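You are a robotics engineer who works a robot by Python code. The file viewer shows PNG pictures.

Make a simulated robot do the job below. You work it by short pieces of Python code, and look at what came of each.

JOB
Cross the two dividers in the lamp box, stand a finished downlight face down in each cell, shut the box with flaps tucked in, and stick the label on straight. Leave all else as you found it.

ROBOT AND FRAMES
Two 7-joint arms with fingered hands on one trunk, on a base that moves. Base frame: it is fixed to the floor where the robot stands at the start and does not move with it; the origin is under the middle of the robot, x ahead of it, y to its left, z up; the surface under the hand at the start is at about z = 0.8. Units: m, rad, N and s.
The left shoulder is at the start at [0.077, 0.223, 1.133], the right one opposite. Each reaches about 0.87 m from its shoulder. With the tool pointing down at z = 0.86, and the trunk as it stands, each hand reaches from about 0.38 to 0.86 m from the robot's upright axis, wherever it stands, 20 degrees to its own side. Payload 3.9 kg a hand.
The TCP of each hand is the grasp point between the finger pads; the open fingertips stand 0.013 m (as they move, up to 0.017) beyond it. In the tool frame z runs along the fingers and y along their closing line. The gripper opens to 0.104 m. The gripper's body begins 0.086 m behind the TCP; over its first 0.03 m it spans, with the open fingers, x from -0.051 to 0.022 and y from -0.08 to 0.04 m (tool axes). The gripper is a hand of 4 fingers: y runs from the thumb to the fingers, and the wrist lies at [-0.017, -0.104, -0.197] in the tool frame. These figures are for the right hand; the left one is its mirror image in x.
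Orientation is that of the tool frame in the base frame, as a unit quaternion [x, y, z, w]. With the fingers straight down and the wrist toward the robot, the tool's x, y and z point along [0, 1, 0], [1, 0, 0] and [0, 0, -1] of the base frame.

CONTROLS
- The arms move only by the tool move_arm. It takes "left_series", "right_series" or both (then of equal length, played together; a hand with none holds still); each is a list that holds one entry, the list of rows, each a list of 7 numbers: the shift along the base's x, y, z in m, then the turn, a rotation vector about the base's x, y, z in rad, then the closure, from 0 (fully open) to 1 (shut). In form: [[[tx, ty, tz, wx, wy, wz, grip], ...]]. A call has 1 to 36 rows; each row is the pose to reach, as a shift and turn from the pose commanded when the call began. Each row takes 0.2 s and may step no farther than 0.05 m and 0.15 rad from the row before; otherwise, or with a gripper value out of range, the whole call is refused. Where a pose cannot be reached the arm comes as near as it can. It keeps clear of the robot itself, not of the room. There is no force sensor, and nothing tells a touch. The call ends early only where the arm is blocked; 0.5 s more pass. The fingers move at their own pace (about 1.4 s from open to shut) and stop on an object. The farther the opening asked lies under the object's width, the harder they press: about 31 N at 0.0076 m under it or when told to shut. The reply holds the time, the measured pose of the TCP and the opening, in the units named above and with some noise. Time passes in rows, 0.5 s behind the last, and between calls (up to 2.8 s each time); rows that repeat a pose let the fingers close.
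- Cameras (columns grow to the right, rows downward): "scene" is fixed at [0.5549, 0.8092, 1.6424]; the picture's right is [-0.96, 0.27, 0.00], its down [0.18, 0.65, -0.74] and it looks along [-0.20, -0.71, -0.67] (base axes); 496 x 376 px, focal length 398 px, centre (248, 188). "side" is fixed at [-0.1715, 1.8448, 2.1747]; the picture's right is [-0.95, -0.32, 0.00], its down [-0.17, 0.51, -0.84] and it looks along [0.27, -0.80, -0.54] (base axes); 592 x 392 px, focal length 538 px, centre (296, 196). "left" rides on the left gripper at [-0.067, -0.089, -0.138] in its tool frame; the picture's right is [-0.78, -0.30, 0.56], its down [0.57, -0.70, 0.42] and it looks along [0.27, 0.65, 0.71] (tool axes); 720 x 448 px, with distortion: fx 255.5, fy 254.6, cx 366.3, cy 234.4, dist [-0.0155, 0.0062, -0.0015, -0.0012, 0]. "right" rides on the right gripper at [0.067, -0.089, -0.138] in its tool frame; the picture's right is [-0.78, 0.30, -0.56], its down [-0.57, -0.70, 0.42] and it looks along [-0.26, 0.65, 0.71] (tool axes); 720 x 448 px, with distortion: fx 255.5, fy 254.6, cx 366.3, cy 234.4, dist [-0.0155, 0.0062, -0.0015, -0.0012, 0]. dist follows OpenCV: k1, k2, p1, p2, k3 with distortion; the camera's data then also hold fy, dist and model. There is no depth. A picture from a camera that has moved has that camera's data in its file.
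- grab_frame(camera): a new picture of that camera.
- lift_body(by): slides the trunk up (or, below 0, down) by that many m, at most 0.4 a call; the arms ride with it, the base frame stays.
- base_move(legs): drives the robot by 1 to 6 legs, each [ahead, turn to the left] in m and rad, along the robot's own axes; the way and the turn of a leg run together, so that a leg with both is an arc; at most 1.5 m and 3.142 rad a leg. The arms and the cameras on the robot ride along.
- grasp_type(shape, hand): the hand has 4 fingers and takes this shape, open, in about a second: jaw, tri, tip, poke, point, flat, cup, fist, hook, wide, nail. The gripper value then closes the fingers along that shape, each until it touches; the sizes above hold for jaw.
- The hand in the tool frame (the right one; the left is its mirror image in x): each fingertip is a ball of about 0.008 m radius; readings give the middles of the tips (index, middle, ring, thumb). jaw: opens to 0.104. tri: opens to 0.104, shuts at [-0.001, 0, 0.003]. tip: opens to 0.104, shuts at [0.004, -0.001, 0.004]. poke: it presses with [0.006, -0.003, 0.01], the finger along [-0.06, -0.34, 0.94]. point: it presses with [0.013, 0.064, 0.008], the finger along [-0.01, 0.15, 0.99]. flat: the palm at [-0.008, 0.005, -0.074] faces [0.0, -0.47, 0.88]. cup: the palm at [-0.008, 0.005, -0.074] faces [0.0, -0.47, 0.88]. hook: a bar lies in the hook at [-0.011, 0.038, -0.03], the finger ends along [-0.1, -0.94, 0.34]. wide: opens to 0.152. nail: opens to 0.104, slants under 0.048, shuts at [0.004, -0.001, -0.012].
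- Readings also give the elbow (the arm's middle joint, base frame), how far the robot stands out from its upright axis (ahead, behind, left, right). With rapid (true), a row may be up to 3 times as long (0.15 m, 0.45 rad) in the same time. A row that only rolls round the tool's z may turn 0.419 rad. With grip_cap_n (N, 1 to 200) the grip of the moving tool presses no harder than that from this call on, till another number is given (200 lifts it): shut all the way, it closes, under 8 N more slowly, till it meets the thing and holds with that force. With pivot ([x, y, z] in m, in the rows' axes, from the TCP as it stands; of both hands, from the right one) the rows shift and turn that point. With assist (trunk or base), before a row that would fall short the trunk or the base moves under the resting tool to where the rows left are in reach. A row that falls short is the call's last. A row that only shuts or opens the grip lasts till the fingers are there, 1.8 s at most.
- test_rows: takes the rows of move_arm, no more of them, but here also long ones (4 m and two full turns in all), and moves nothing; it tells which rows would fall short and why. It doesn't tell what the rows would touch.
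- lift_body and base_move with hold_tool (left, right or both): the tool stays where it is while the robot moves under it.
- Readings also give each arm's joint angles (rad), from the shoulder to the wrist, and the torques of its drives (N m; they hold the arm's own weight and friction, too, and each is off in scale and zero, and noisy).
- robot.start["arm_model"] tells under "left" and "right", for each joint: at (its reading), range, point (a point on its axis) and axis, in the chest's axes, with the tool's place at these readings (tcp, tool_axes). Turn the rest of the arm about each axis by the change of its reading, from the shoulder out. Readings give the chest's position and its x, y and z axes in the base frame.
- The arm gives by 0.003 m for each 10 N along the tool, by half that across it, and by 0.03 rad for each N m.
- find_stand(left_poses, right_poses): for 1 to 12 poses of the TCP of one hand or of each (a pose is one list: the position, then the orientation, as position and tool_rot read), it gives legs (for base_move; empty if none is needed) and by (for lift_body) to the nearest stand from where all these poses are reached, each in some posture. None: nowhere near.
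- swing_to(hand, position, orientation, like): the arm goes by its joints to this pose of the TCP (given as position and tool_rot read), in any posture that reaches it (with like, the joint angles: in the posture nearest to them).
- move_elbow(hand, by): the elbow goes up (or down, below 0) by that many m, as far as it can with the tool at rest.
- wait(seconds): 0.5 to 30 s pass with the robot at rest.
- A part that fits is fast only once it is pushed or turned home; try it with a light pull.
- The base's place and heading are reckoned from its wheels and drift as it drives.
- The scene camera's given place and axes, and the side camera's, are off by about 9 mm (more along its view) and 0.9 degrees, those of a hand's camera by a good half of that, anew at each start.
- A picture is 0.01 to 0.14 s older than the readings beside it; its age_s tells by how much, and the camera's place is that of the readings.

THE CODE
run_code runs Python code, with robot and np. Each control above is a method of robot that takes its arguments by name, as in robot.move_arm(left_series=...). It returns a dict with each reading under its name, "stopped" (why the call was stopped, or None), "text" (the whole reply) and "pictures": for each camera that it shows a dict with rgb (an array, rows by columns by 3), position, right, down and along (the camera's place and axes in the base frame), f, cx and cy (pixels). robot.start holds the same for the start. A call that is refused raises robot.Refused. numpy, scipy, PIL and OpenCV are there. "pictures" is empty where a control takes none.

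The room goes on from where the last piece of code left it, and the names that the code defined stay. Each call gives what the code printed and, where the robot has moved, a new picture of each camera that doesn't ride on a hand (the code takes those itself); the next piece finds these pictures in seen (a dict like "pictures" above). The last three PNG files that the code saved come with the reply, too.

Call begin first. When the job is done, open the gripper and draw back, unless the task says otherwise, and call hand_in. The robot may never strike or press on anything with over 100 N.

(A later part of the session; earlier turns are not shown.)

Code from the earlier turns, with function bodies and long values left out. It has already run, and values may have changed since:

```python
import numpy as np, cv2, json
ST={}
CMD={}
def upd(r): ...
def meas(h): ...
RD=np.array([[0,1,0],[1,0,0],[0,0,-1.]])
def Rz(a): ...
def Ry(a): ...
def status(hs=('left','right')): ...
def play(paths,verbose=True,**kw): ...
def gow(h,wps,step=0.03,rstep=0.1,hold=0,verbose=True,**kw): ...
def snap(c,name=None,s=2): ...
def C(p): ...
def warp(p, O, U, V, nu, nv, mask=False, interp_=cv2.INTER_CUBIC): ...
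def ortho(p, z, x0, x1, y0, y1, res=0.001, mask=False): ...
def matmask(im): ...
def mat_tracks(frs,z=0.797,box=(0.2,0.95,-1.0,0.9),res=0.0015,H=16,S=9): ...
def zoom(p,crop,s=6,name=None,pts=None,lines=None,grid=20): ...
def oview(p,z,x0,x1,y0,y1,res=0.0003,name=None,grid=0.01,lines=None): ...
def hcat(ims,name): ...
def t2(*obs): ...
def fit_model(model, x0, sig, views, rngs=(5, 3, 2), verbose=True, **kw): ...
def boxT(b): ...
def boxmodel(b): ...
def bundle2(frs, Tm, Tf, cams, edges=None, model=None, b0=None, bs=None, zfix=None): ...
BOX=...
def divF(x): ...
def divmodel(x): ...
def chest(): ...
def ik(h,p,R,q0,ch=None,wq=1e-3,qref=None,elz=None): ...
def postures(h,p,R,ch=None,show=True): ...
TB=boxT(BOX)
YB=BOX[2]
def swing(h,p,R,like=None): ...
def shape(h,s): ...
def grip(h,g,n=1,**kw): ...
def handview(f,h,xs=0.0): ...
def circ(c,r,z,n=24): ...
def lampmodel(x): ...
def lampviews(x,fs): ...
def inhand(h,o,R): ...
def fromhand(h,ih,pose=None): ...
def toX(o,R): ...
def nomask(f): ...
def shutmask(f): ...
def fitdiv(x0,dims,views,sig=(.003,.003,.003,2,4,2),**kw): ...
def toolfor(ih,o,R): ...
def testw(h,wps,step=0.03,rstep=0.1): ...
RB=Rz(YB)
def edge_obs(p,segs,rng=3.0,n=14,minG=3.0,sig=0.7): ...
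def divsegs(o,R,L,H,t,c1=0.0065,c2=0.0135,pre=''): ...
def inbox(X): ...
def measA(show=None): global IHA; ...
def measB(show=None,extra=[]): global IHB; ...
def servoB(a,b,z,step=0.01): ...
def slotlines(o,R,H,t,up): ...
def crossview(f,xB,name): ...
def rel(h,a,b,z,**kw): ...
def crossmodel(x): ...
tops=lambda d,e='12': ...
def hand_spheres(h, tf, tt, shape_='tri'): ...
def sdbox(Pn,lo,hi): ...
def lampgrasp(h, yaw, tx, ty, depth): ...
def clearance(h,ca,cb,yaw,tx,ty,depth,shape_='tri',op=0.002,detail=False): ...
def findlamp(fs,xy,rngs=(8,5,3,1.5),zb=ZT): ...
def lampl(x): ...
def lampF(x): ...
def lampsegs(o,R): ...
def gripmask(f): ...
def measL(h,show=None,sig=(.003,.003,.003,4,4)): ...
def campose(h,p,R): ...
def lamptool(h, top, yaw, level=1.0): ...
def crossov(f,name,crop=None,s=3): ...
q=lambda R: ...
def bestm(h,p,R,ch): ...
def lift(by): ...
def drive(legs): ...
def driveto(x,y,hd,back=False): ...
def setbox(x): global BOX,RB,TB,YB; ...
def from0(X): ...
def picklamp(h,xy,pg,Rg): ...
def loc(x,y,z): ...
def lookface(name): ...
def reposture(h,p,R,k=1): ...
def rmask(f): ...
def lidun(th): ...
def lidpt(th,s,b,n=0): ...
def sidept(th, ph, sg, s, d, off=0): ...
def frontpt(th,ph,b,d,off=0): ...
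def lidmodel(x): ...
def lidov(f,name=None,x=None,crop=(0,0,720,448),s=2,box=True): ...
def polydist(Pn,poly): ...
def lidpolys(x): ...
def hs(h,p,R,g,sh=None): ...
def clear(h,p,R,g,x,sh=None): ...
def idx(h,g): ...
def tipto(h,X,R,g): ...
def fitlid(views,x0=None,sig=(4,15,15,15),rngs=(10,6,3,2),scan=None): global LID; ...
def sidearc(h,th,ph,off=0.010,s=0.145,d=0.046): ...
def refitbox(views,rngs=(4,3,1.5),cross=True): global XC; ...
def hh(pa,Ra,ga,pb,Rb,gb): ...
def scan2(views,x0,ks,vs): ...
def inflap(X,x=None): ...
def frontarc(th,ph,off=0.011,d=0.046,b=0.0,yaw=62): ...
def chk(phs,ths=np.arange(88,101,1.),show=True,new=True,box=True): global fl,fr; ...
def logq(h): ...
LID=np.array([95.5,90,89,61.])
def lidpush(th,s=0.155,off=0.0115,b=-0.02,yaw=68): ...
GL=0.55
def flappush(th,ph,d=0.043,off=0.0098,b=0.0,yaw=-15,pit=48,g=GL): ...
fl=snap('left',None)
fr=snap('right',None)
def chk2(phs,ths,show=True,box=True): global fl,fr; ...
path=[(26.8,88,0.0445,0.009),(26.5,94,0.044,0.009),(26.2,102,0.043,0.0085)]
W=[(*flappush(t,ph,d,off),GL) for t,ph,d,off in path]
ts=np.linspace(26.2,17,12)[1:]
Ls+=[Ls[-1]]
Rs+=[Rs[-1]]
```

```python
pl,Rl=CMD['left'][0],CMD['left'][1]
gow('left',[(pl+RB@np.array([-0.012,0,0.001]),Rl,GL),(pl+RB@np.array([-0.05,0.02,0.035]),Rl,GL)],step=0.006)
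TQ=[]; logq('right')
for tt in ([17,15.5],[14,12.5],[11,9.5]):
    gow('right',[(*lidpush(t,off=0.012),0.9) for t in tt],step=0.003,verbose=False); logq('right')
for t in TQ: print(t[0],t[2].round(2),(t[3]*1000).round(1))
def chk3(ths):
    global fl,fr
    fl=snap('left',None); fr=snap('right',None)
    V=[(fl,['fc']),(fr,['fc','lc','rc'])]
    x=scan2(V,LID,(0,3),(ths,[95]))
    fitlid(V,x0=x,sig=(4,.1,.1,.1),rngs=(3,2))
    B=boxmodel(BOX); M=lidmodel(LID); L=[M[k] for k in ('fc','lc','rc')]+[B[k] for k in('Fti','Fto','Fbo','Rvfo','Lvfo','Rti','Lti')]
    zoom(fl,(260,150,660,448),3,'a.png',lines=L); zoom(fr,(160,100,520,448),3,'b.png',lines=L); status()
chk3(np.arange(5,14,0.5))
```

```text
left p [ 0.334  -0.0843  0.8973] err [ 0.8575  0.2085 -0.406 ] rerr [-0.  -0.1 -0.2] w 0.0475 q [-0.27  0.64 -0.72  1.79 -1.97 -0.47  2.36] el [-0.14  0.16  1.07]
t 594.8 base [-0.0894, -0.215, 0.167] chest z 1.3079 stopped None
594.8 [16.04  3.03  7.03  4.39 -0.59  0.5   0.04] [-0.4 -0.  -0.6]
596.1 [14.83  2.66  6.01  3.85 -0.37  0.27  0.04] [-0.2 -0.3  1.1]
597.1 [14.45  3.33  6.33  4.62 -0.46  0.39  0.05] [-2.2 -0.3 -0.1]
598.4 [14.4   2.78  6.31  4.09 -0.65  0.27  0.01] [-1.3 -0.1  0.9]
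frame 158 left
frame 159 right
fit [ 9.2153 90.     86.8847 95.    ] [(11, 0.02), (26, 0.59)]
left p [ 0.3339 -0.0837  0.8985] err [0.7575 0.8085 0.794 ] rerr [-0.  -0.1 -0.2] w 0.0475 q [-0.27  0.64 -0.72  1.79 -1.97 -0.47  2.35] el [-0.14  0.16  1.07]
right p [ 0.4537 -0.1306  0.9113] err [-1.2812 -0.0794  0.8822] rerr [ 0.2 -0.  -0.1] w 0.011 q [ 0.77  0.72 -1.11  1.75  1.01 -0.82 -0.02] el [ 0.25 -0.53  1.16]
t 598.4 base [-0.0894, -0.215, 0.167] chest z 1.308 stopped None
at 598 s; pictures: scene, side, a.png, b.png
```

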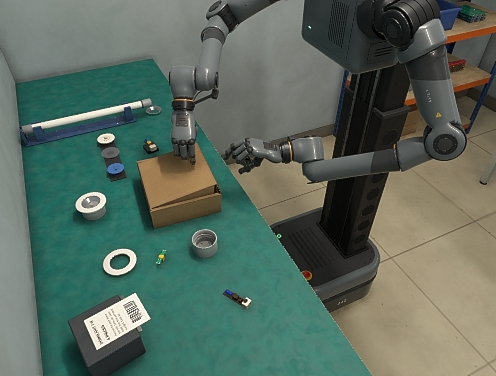

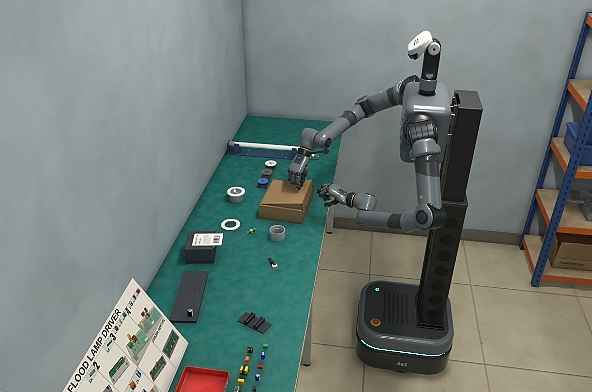

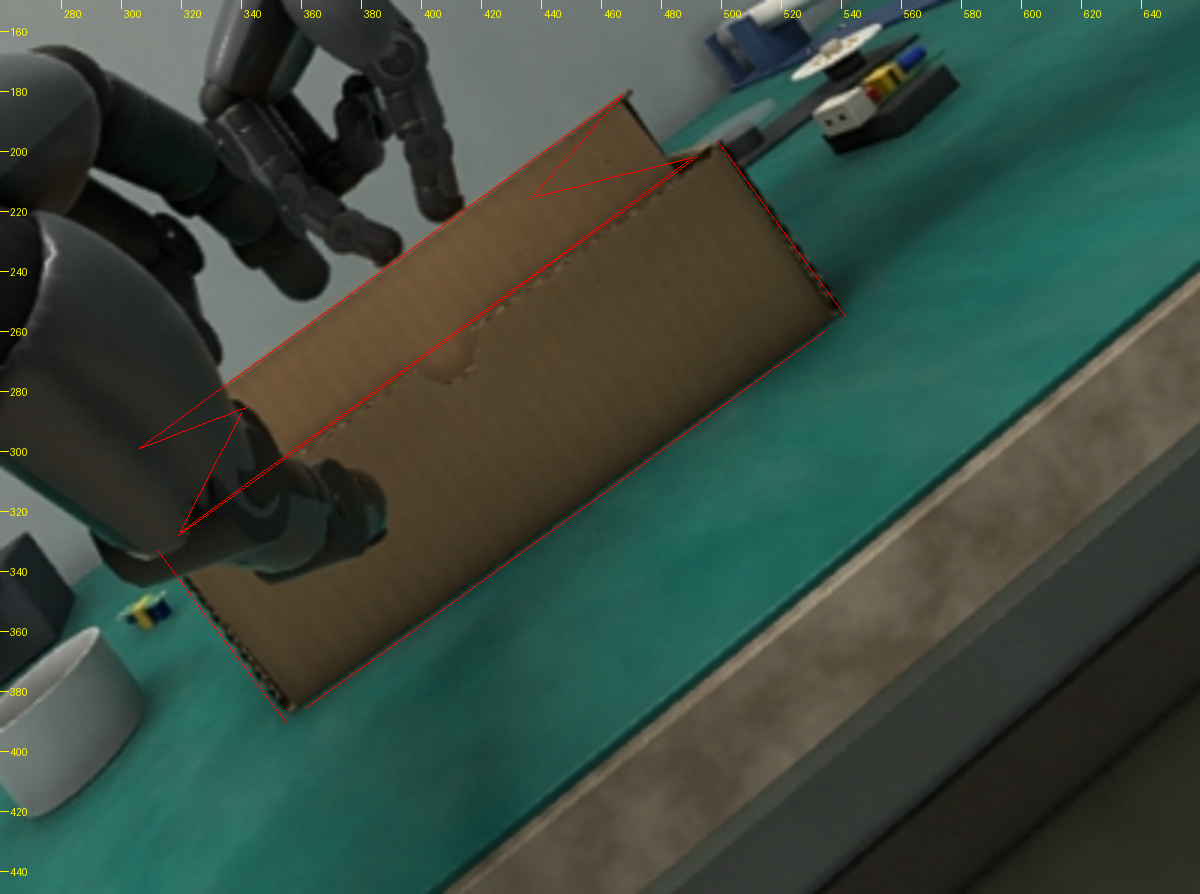

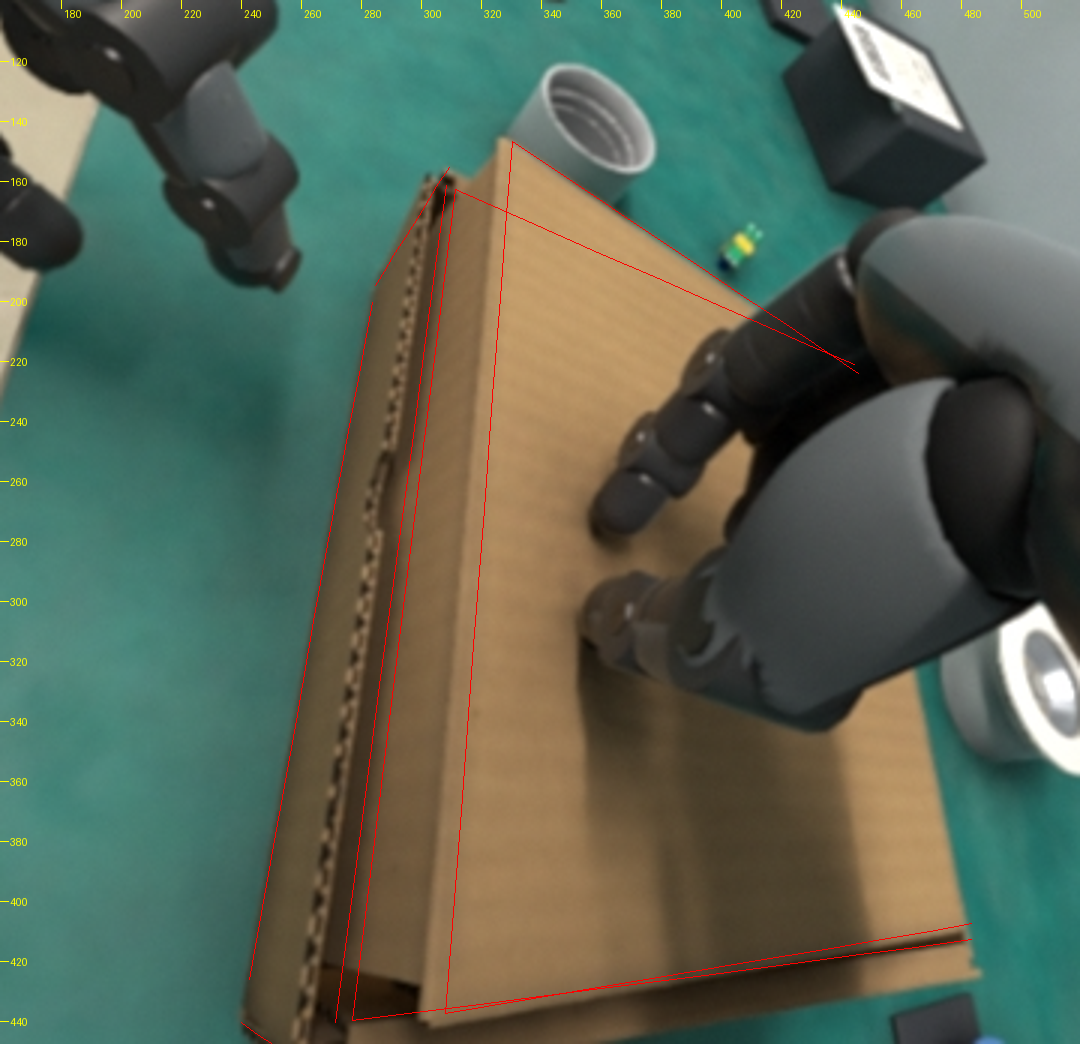

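```python
TQ=[]; logq('right')
for tt in ([8,6.5],[5,3.5],[2.5,1.5],[0.5]):
    gow('right',[(*lidpush(t,off=0.012),0.9) for t in tt],step=0.003,verbose=False); logq('right')
    if TQ[-1][3][2]>0.004: print('resistance'); break
for t in TQ: print(t[0],t[2].round(2),(t[3]*1000).round(1))
chk3(np.arange(-1,6,0.5))
```

```text
598.4 [14.4   2.78  6.31  4.09 -0.65  0.27  0.01] [-1.3 -0.1  0.9]
599.7 [14.41  3.27  6.33  4.26 -0.48  0.43  0.03] [-0.2 -1.   0. ]
601.0 [14.82  2.58  6.64  4.61 -0.59  0.56  0.01] [-1.2  0.4 -0.7]
601.8 [14.5   2.43  6.31  4.17 -0.55  0.55  0.  ] [-1.7 -0.7  1.8]
602.2 [14.67  2.7   6.43  4.31 -0.61  0.49  0.01] [-0.6 -0.6  0.1]
frame 160 left
frame 161 right
fit [-1.8828 90.     86.8847 95.    ] [(7, 1.25), (20, 0.21)]
left p [ 0.3341 -0.0837  0.8984] err [0.9575 0.8085 0.694 ] rerr [-0.  -0.1 -0.2] w 0.0475 q [-0.27  0.64 -0.72  1.79 -1.97 -0.47  2.35] el [-0.14  0.16  1.07]
right p [ 0.4504 -0.1315  0.8865] err [-0.6021 -0.6159  0.1478] rerr [ 0.2 -0.  -0.1] w 0.0113 q [ 0.74  0.69 -1.13  1.7   0.99 -0.78 -0.04] el [ 0.25 -0.53  1.15]
t 602.2 base [-0.0894, -0.215, 0.167] chest z 1.308 stopped None
at 602 s; pictures: scene, side, a.png, b.png
```

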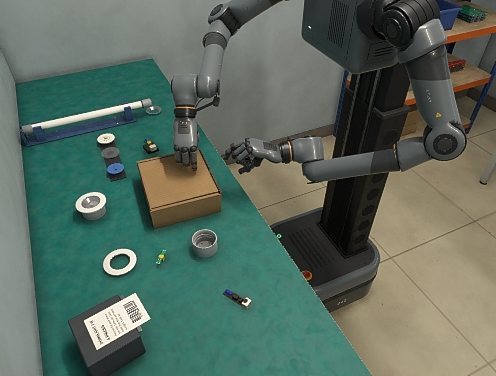

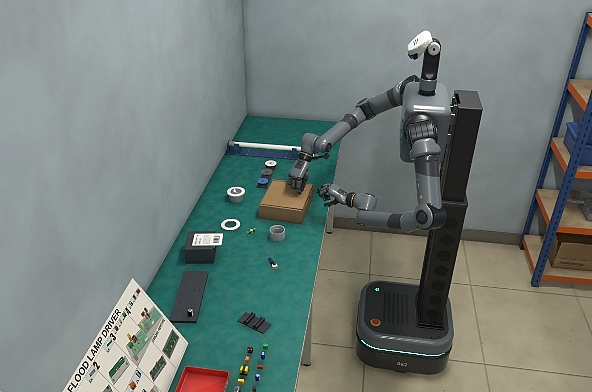

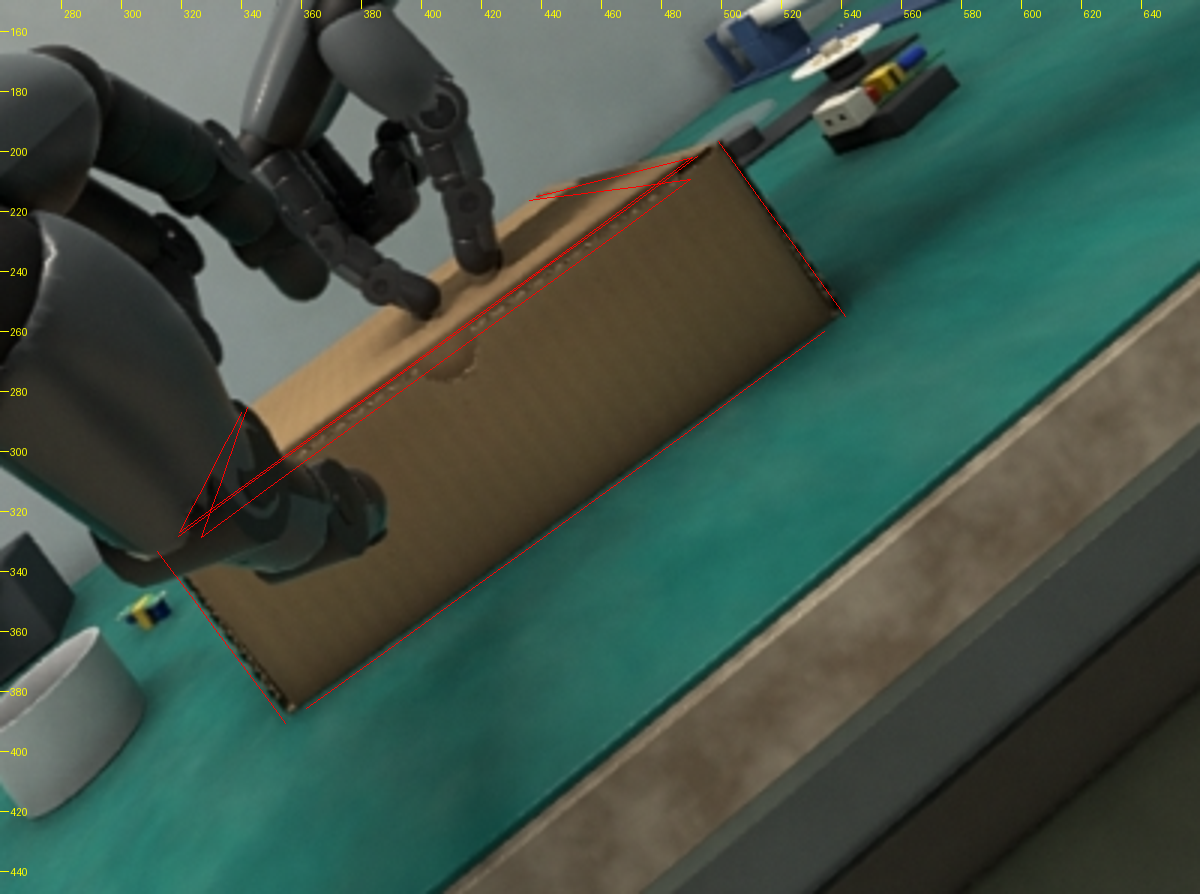

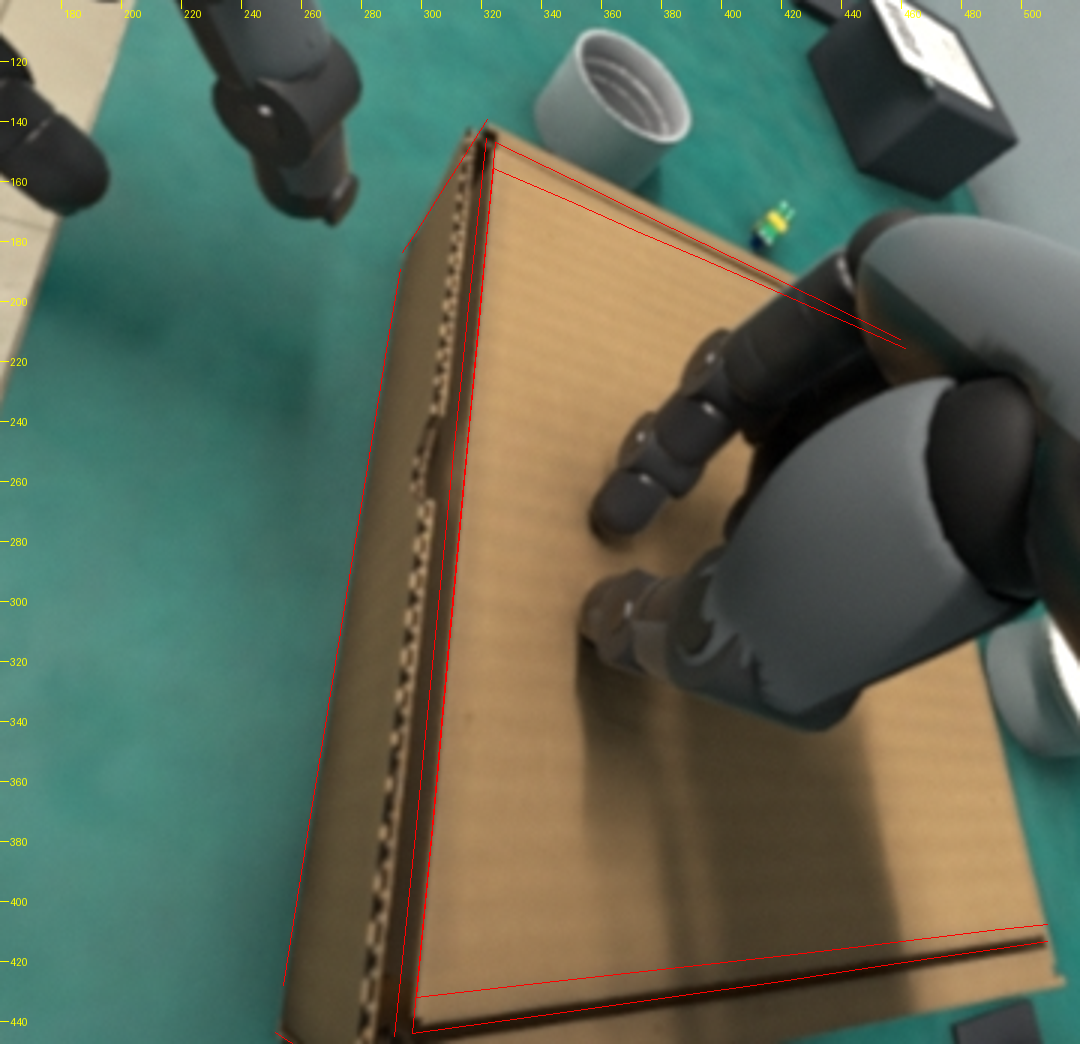

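```python
TQ=[]; logq('right')
for t in (-0.1,-0.7):
    gow('right',[(*lidpush(t,off=0.012),0.9)],step=0.003,verbose=False); logq('right')
    if TQ[-1][3][2]>0.003: print('resistance'); break
upd(robot.wait(seconds=3)); logq('right')
for t in TQ: print(t[0],t[2].round(2),(t[3]*1000).round(1))
f0=snap('left',None)
p,R=CMD['right'][0],CMD['right'][1]
gow('right',[(p+[0,0,0.008],R,0.9),(p+[0,0,0.04],R,0.9)],step=0.004)
upd(robot.wait(seconds=2))
fl=snap('left',None); fr=snap('right',None)
zoom(f0,(380,170,520,290),8,'a.png'); zoom(fl,(380,170,520,290),8,'b.png'); zoom(fr,(160,100,520,448),3,'c.png')
```

```text
602.2 [14.67  2.7   6.43  4.31 -0.61  0.49  0.01] [-0.6 -0.6  0.1]
602.9 [14.36  2.48  6.13  4.52 -0.41  0.41  0.03] [-1.8  0.1  0.5]
603.6 [14.33  2.32  5.79  4.2  -0.34  0.31  0.03] [-1.7  0.1  1.2]
606.6 [15.03  2.91  6.38  4.44 -0.53  0.43  0.03] [-1.9 -1.   0.3]
frame 162 left
right p [ 0.4491 -0.1303  0.923 ] err [-1.6574  0.6065 -0.1055] rerr [ 0.2 -0.  -0.1] w 0.0119 q [ 0.76  0.74 -1.1   1.79  1.01 -0.84  0.  ] el [ 0.26 -0.54  1.16]
t 609.1 base [-0.0894, -0.215, 0.167] chest z 1.308 stopped None
frame 163 left
frame 164 right
at 611 s; pictures: scene, side, a.png, b.png, c.png
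```

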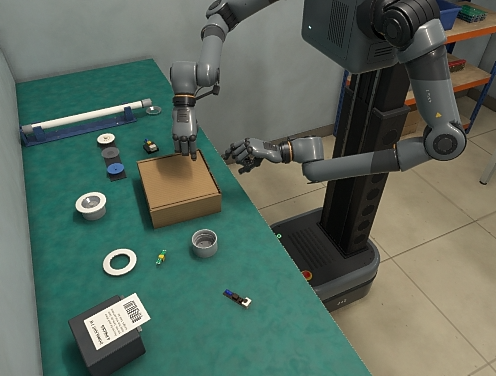

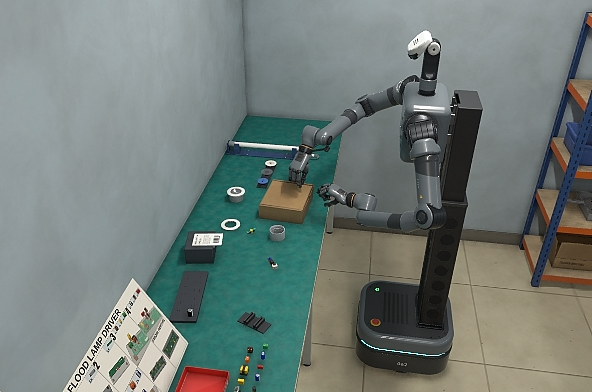

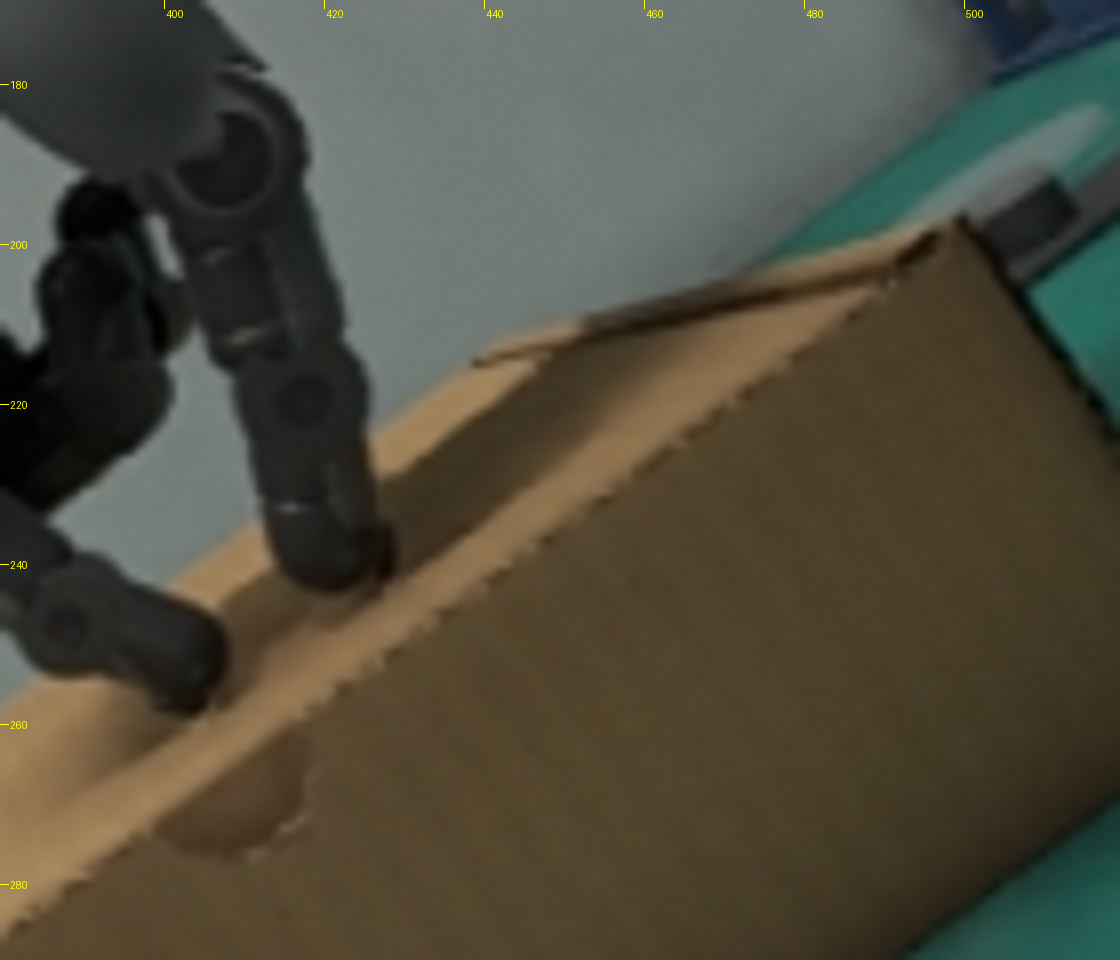

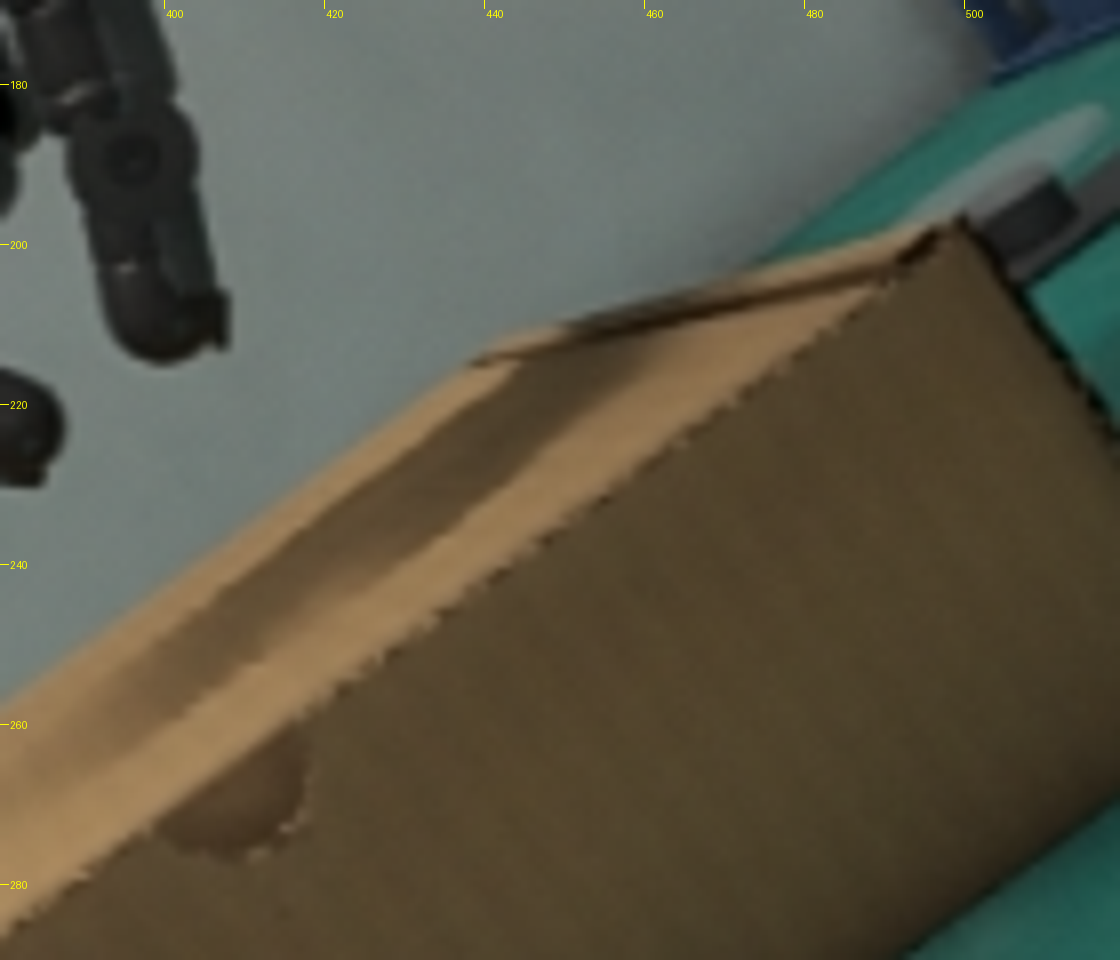

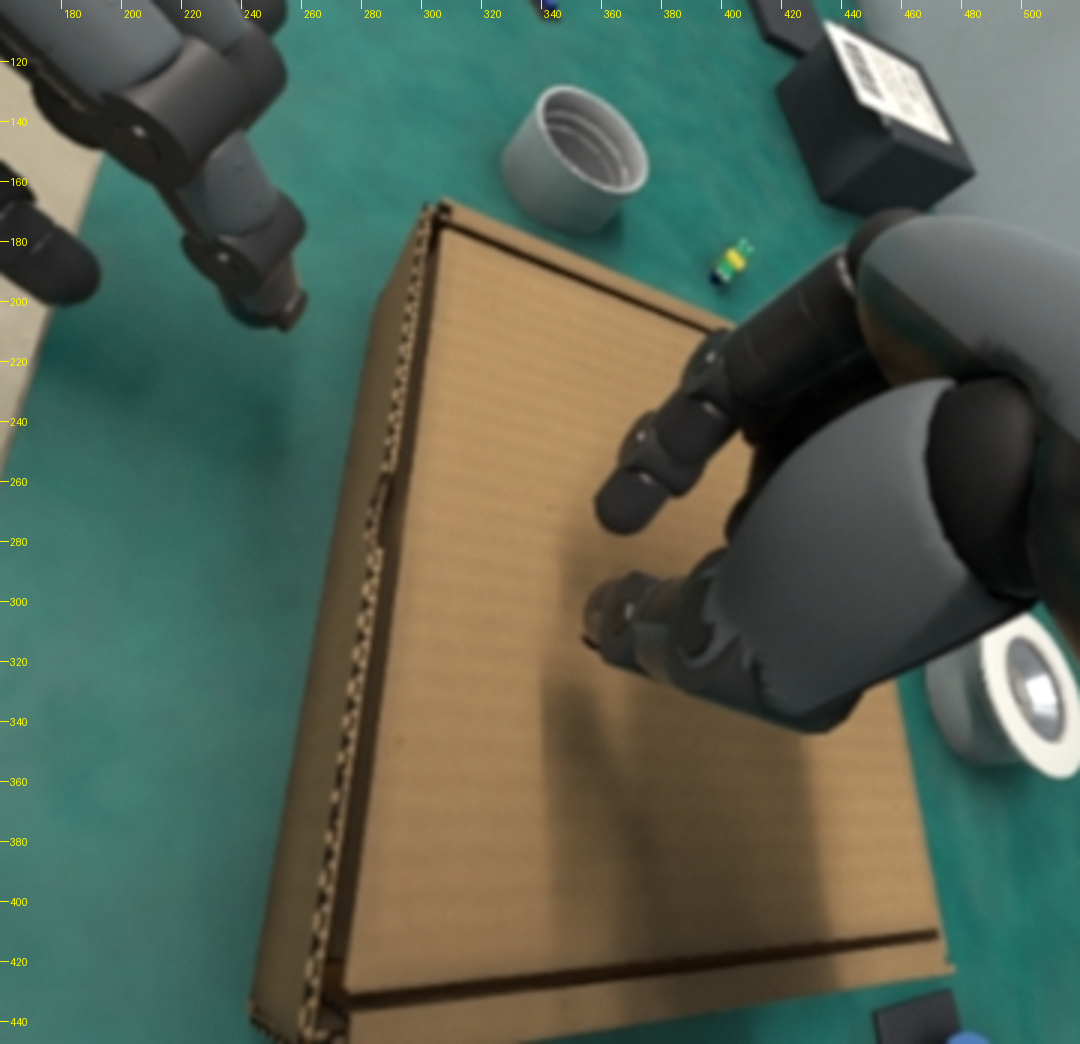

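```python
PL=from0(np.array([0.64,0.30,0.868])); print(PL)
gow('right',[(TB(-0.03,-0.06,0.22),Rz(YB+50)@RD,0.9),(TB(-0.02,-0.16,0.22),Rz(YB+25)@RD,0.9)],step=0.025)
Rv=Rz(20)@RD
wl=[(TB(-0.17,0.06,0.2),Rz(0)@Ry(-30)@RD,0.55),(TB(-0.05,0.25,0.2),Rz(10)@Ry(-10)@RD,0.55),(PL+[-0.04,0.08,0.09],Rv,0.55)]
print(testw('left',wl))
```

```text
[0.686  0.2919 0.868 ]
right p [ 0.4981 -0.2654  1.0177] err [-0.0398  0.256  -0.3   ] rerr [ 0.4 -0.2  0. ] w 0.012 q [ 0.6   1.04 -0.83  2.09  0.7  -1.09  0.76] el [ 0.21 -0.62  1.2 ]
t 613.5 base [-0.0894, -0.215, 0.167] chest z 1.3075 stopped None
left hand would fall short: row 22, 23 (row 22: the arm is stretched; short by 0.016 m and 0.017 rad; no clear posture reaches the last pose from here; it does with the base 0.1 m ahead and 0.0 to the left and the trunk moved by -0.15; with assist the robot looks for a place from which the rows are in reach)
False
at 613 s; pictures: scene, side
```

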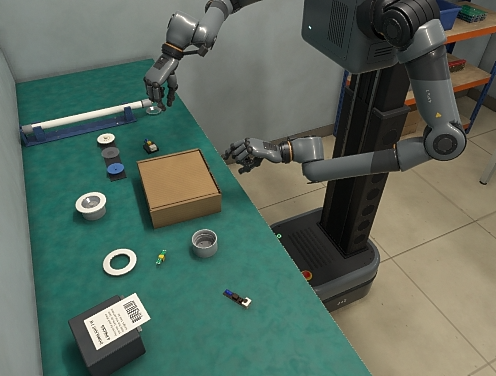

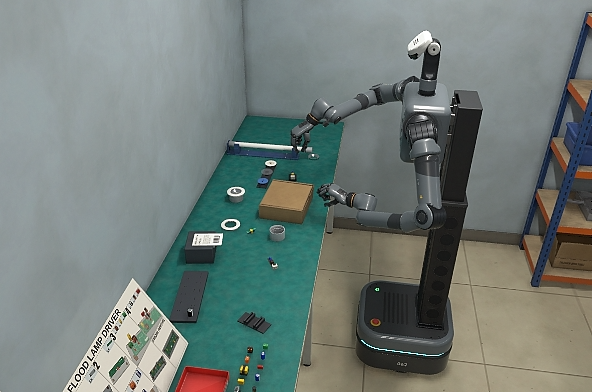

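```python
print(ST['stands out'],ST['chest position'],ST['trunk travel left (down, up)'])
Rv=Rz(25)@Ry(-20)@RD
wl=[(TB(-0.17,0.06,0.2),Rz(0)@Ry(-40)@RD,0.55),(TB(-0.05,0.25,0.2),Rz(10)@Ry(-30)@RD,0.55),(np.array([0.60,0.35,0.96]),Rv,0.55)]
if testw('left',wl): gow('left',wl,step=0.03,hold=1)
f1=snap('left','a.png')
w=(np.array([0.60,0.33,0.90]),Rz(15)@Ry(-45)@RD,0.55)
print(clear('left',*w,LID))
if testw('left',[w]): gow('left',[w],step=0.02,hold=1)
f2=snap('left','b.png')
```

```text
[0.617, 0.235, 0.458, 0.519] [-0.0855, -0.2163, 1.3075] [-0.761, 0.179]
every row is in reach
left p [0.6007 0.3516 0.961 ] err [0.7 1.6 1. ] rerr [-0.2  0.  -0.1] w 0.047 q [ 0.61  0.68 -0.43  0.98  0.26 -0.56  0.71] el [0.11 0.2  1.14]
t 618.6 base [-0.0894, -0.215, 0.167] chest z 1.3074 stopped None
frame 165 left
{'lid': 205, 'L': 205, 'R': 403, 'F': 216, 'box': 192, 'table': 69}
every row is in reach
left p [0.5998 0.3306 0.8988] err [-0.2  0.6 -1.2] rerr [ 0.1 -0.3  0.1] w 0.047 q [ 0.56  0.28  0.23  0.58 -0.37  0.29  0.5 ] el [0.12 0.11 1.09]
t 620.3 base [-0.0894, -0.215, 0.167] chest z 1.3073 stopped None
frame 166 left
at 620 s; pictures: scene, side, a.png, b.png
```

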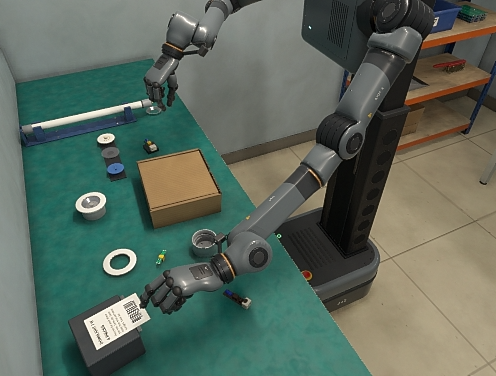

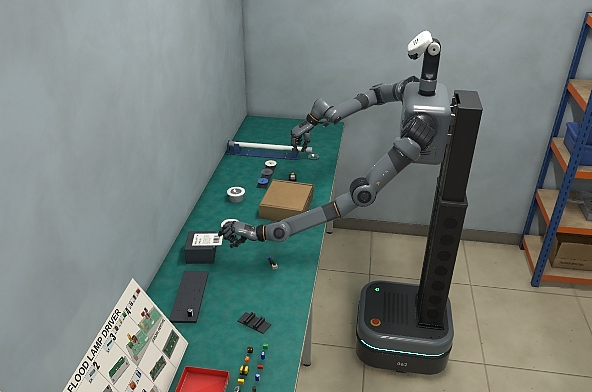

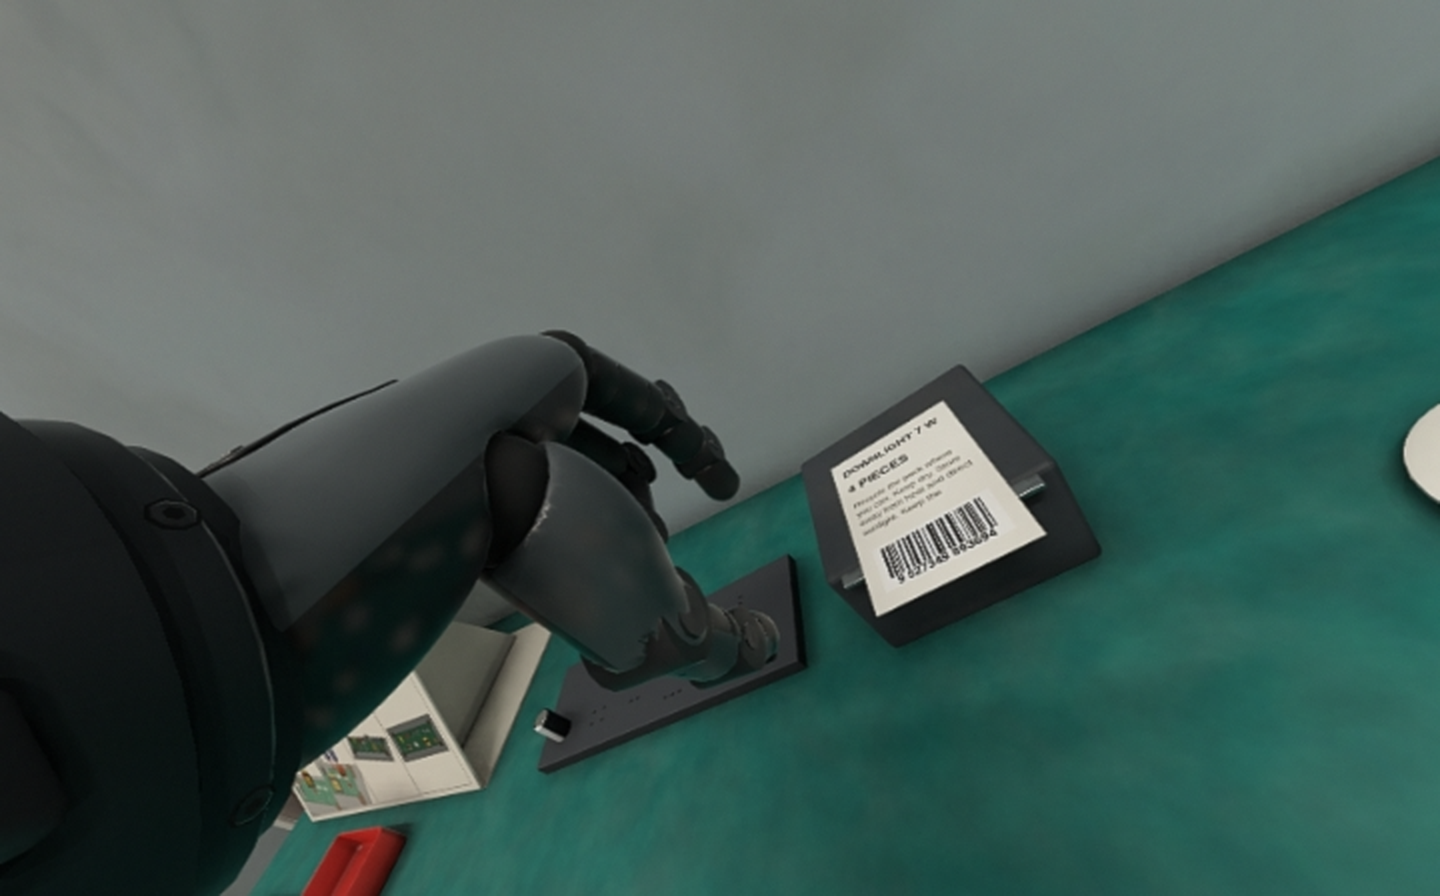

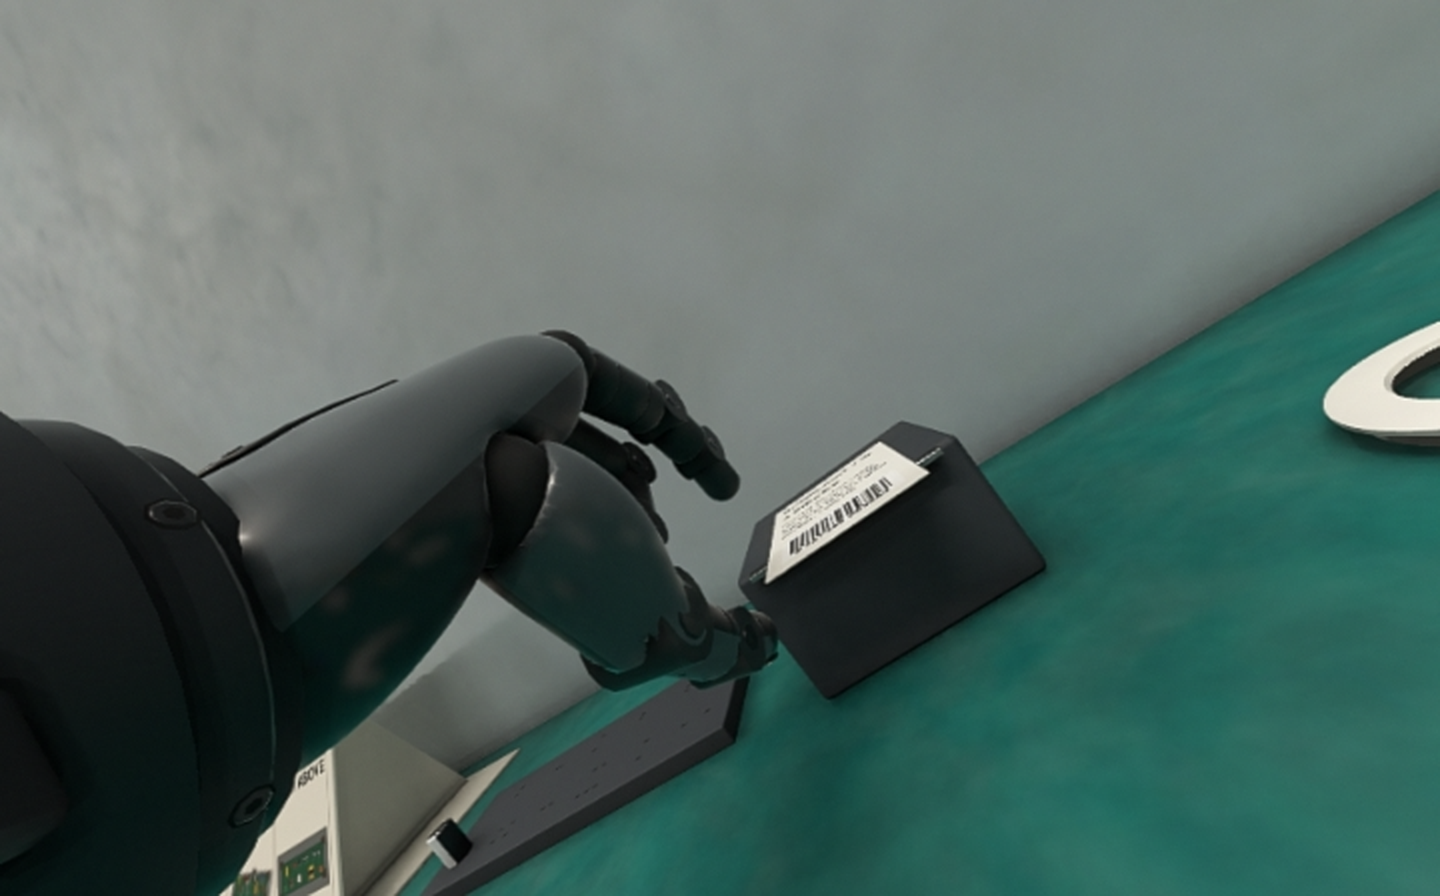

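```python
w=(np.array([0.63,0.22,0.96]),Rz(45)@Ry(-15)@RD,0.55)
wl=[(np.array([0.60,0.30,0.96]),Rz(25)@Ry(-30)@RD,0.55),w]
if testw('left',wl): gow('left',wl,step=0.025,hold=1)
f3=snap('left','c.png')
zoom(f1,(390,170,570,335),6,'a.png'); zoom(f2,(360,200,540,360),6,'b.png')
```

```text
every row is in reach
left p [0.6295 0.2199 0.962 ] err [-0.5 -0.1  2. ] rerr [0.1 0.1 0.1] w 0.047 q [ 0.74  0.19 -0.14  0.85 -0.44 -0.97  1.05] el [0.17 0.07 1.12]
t 622.6 base [-0.0894, -0.215, 0.167] chest z 1.3092 stopped None
frame 167 left
at 623 s; pictures: scene, side, c.png, a.png, b.png
```

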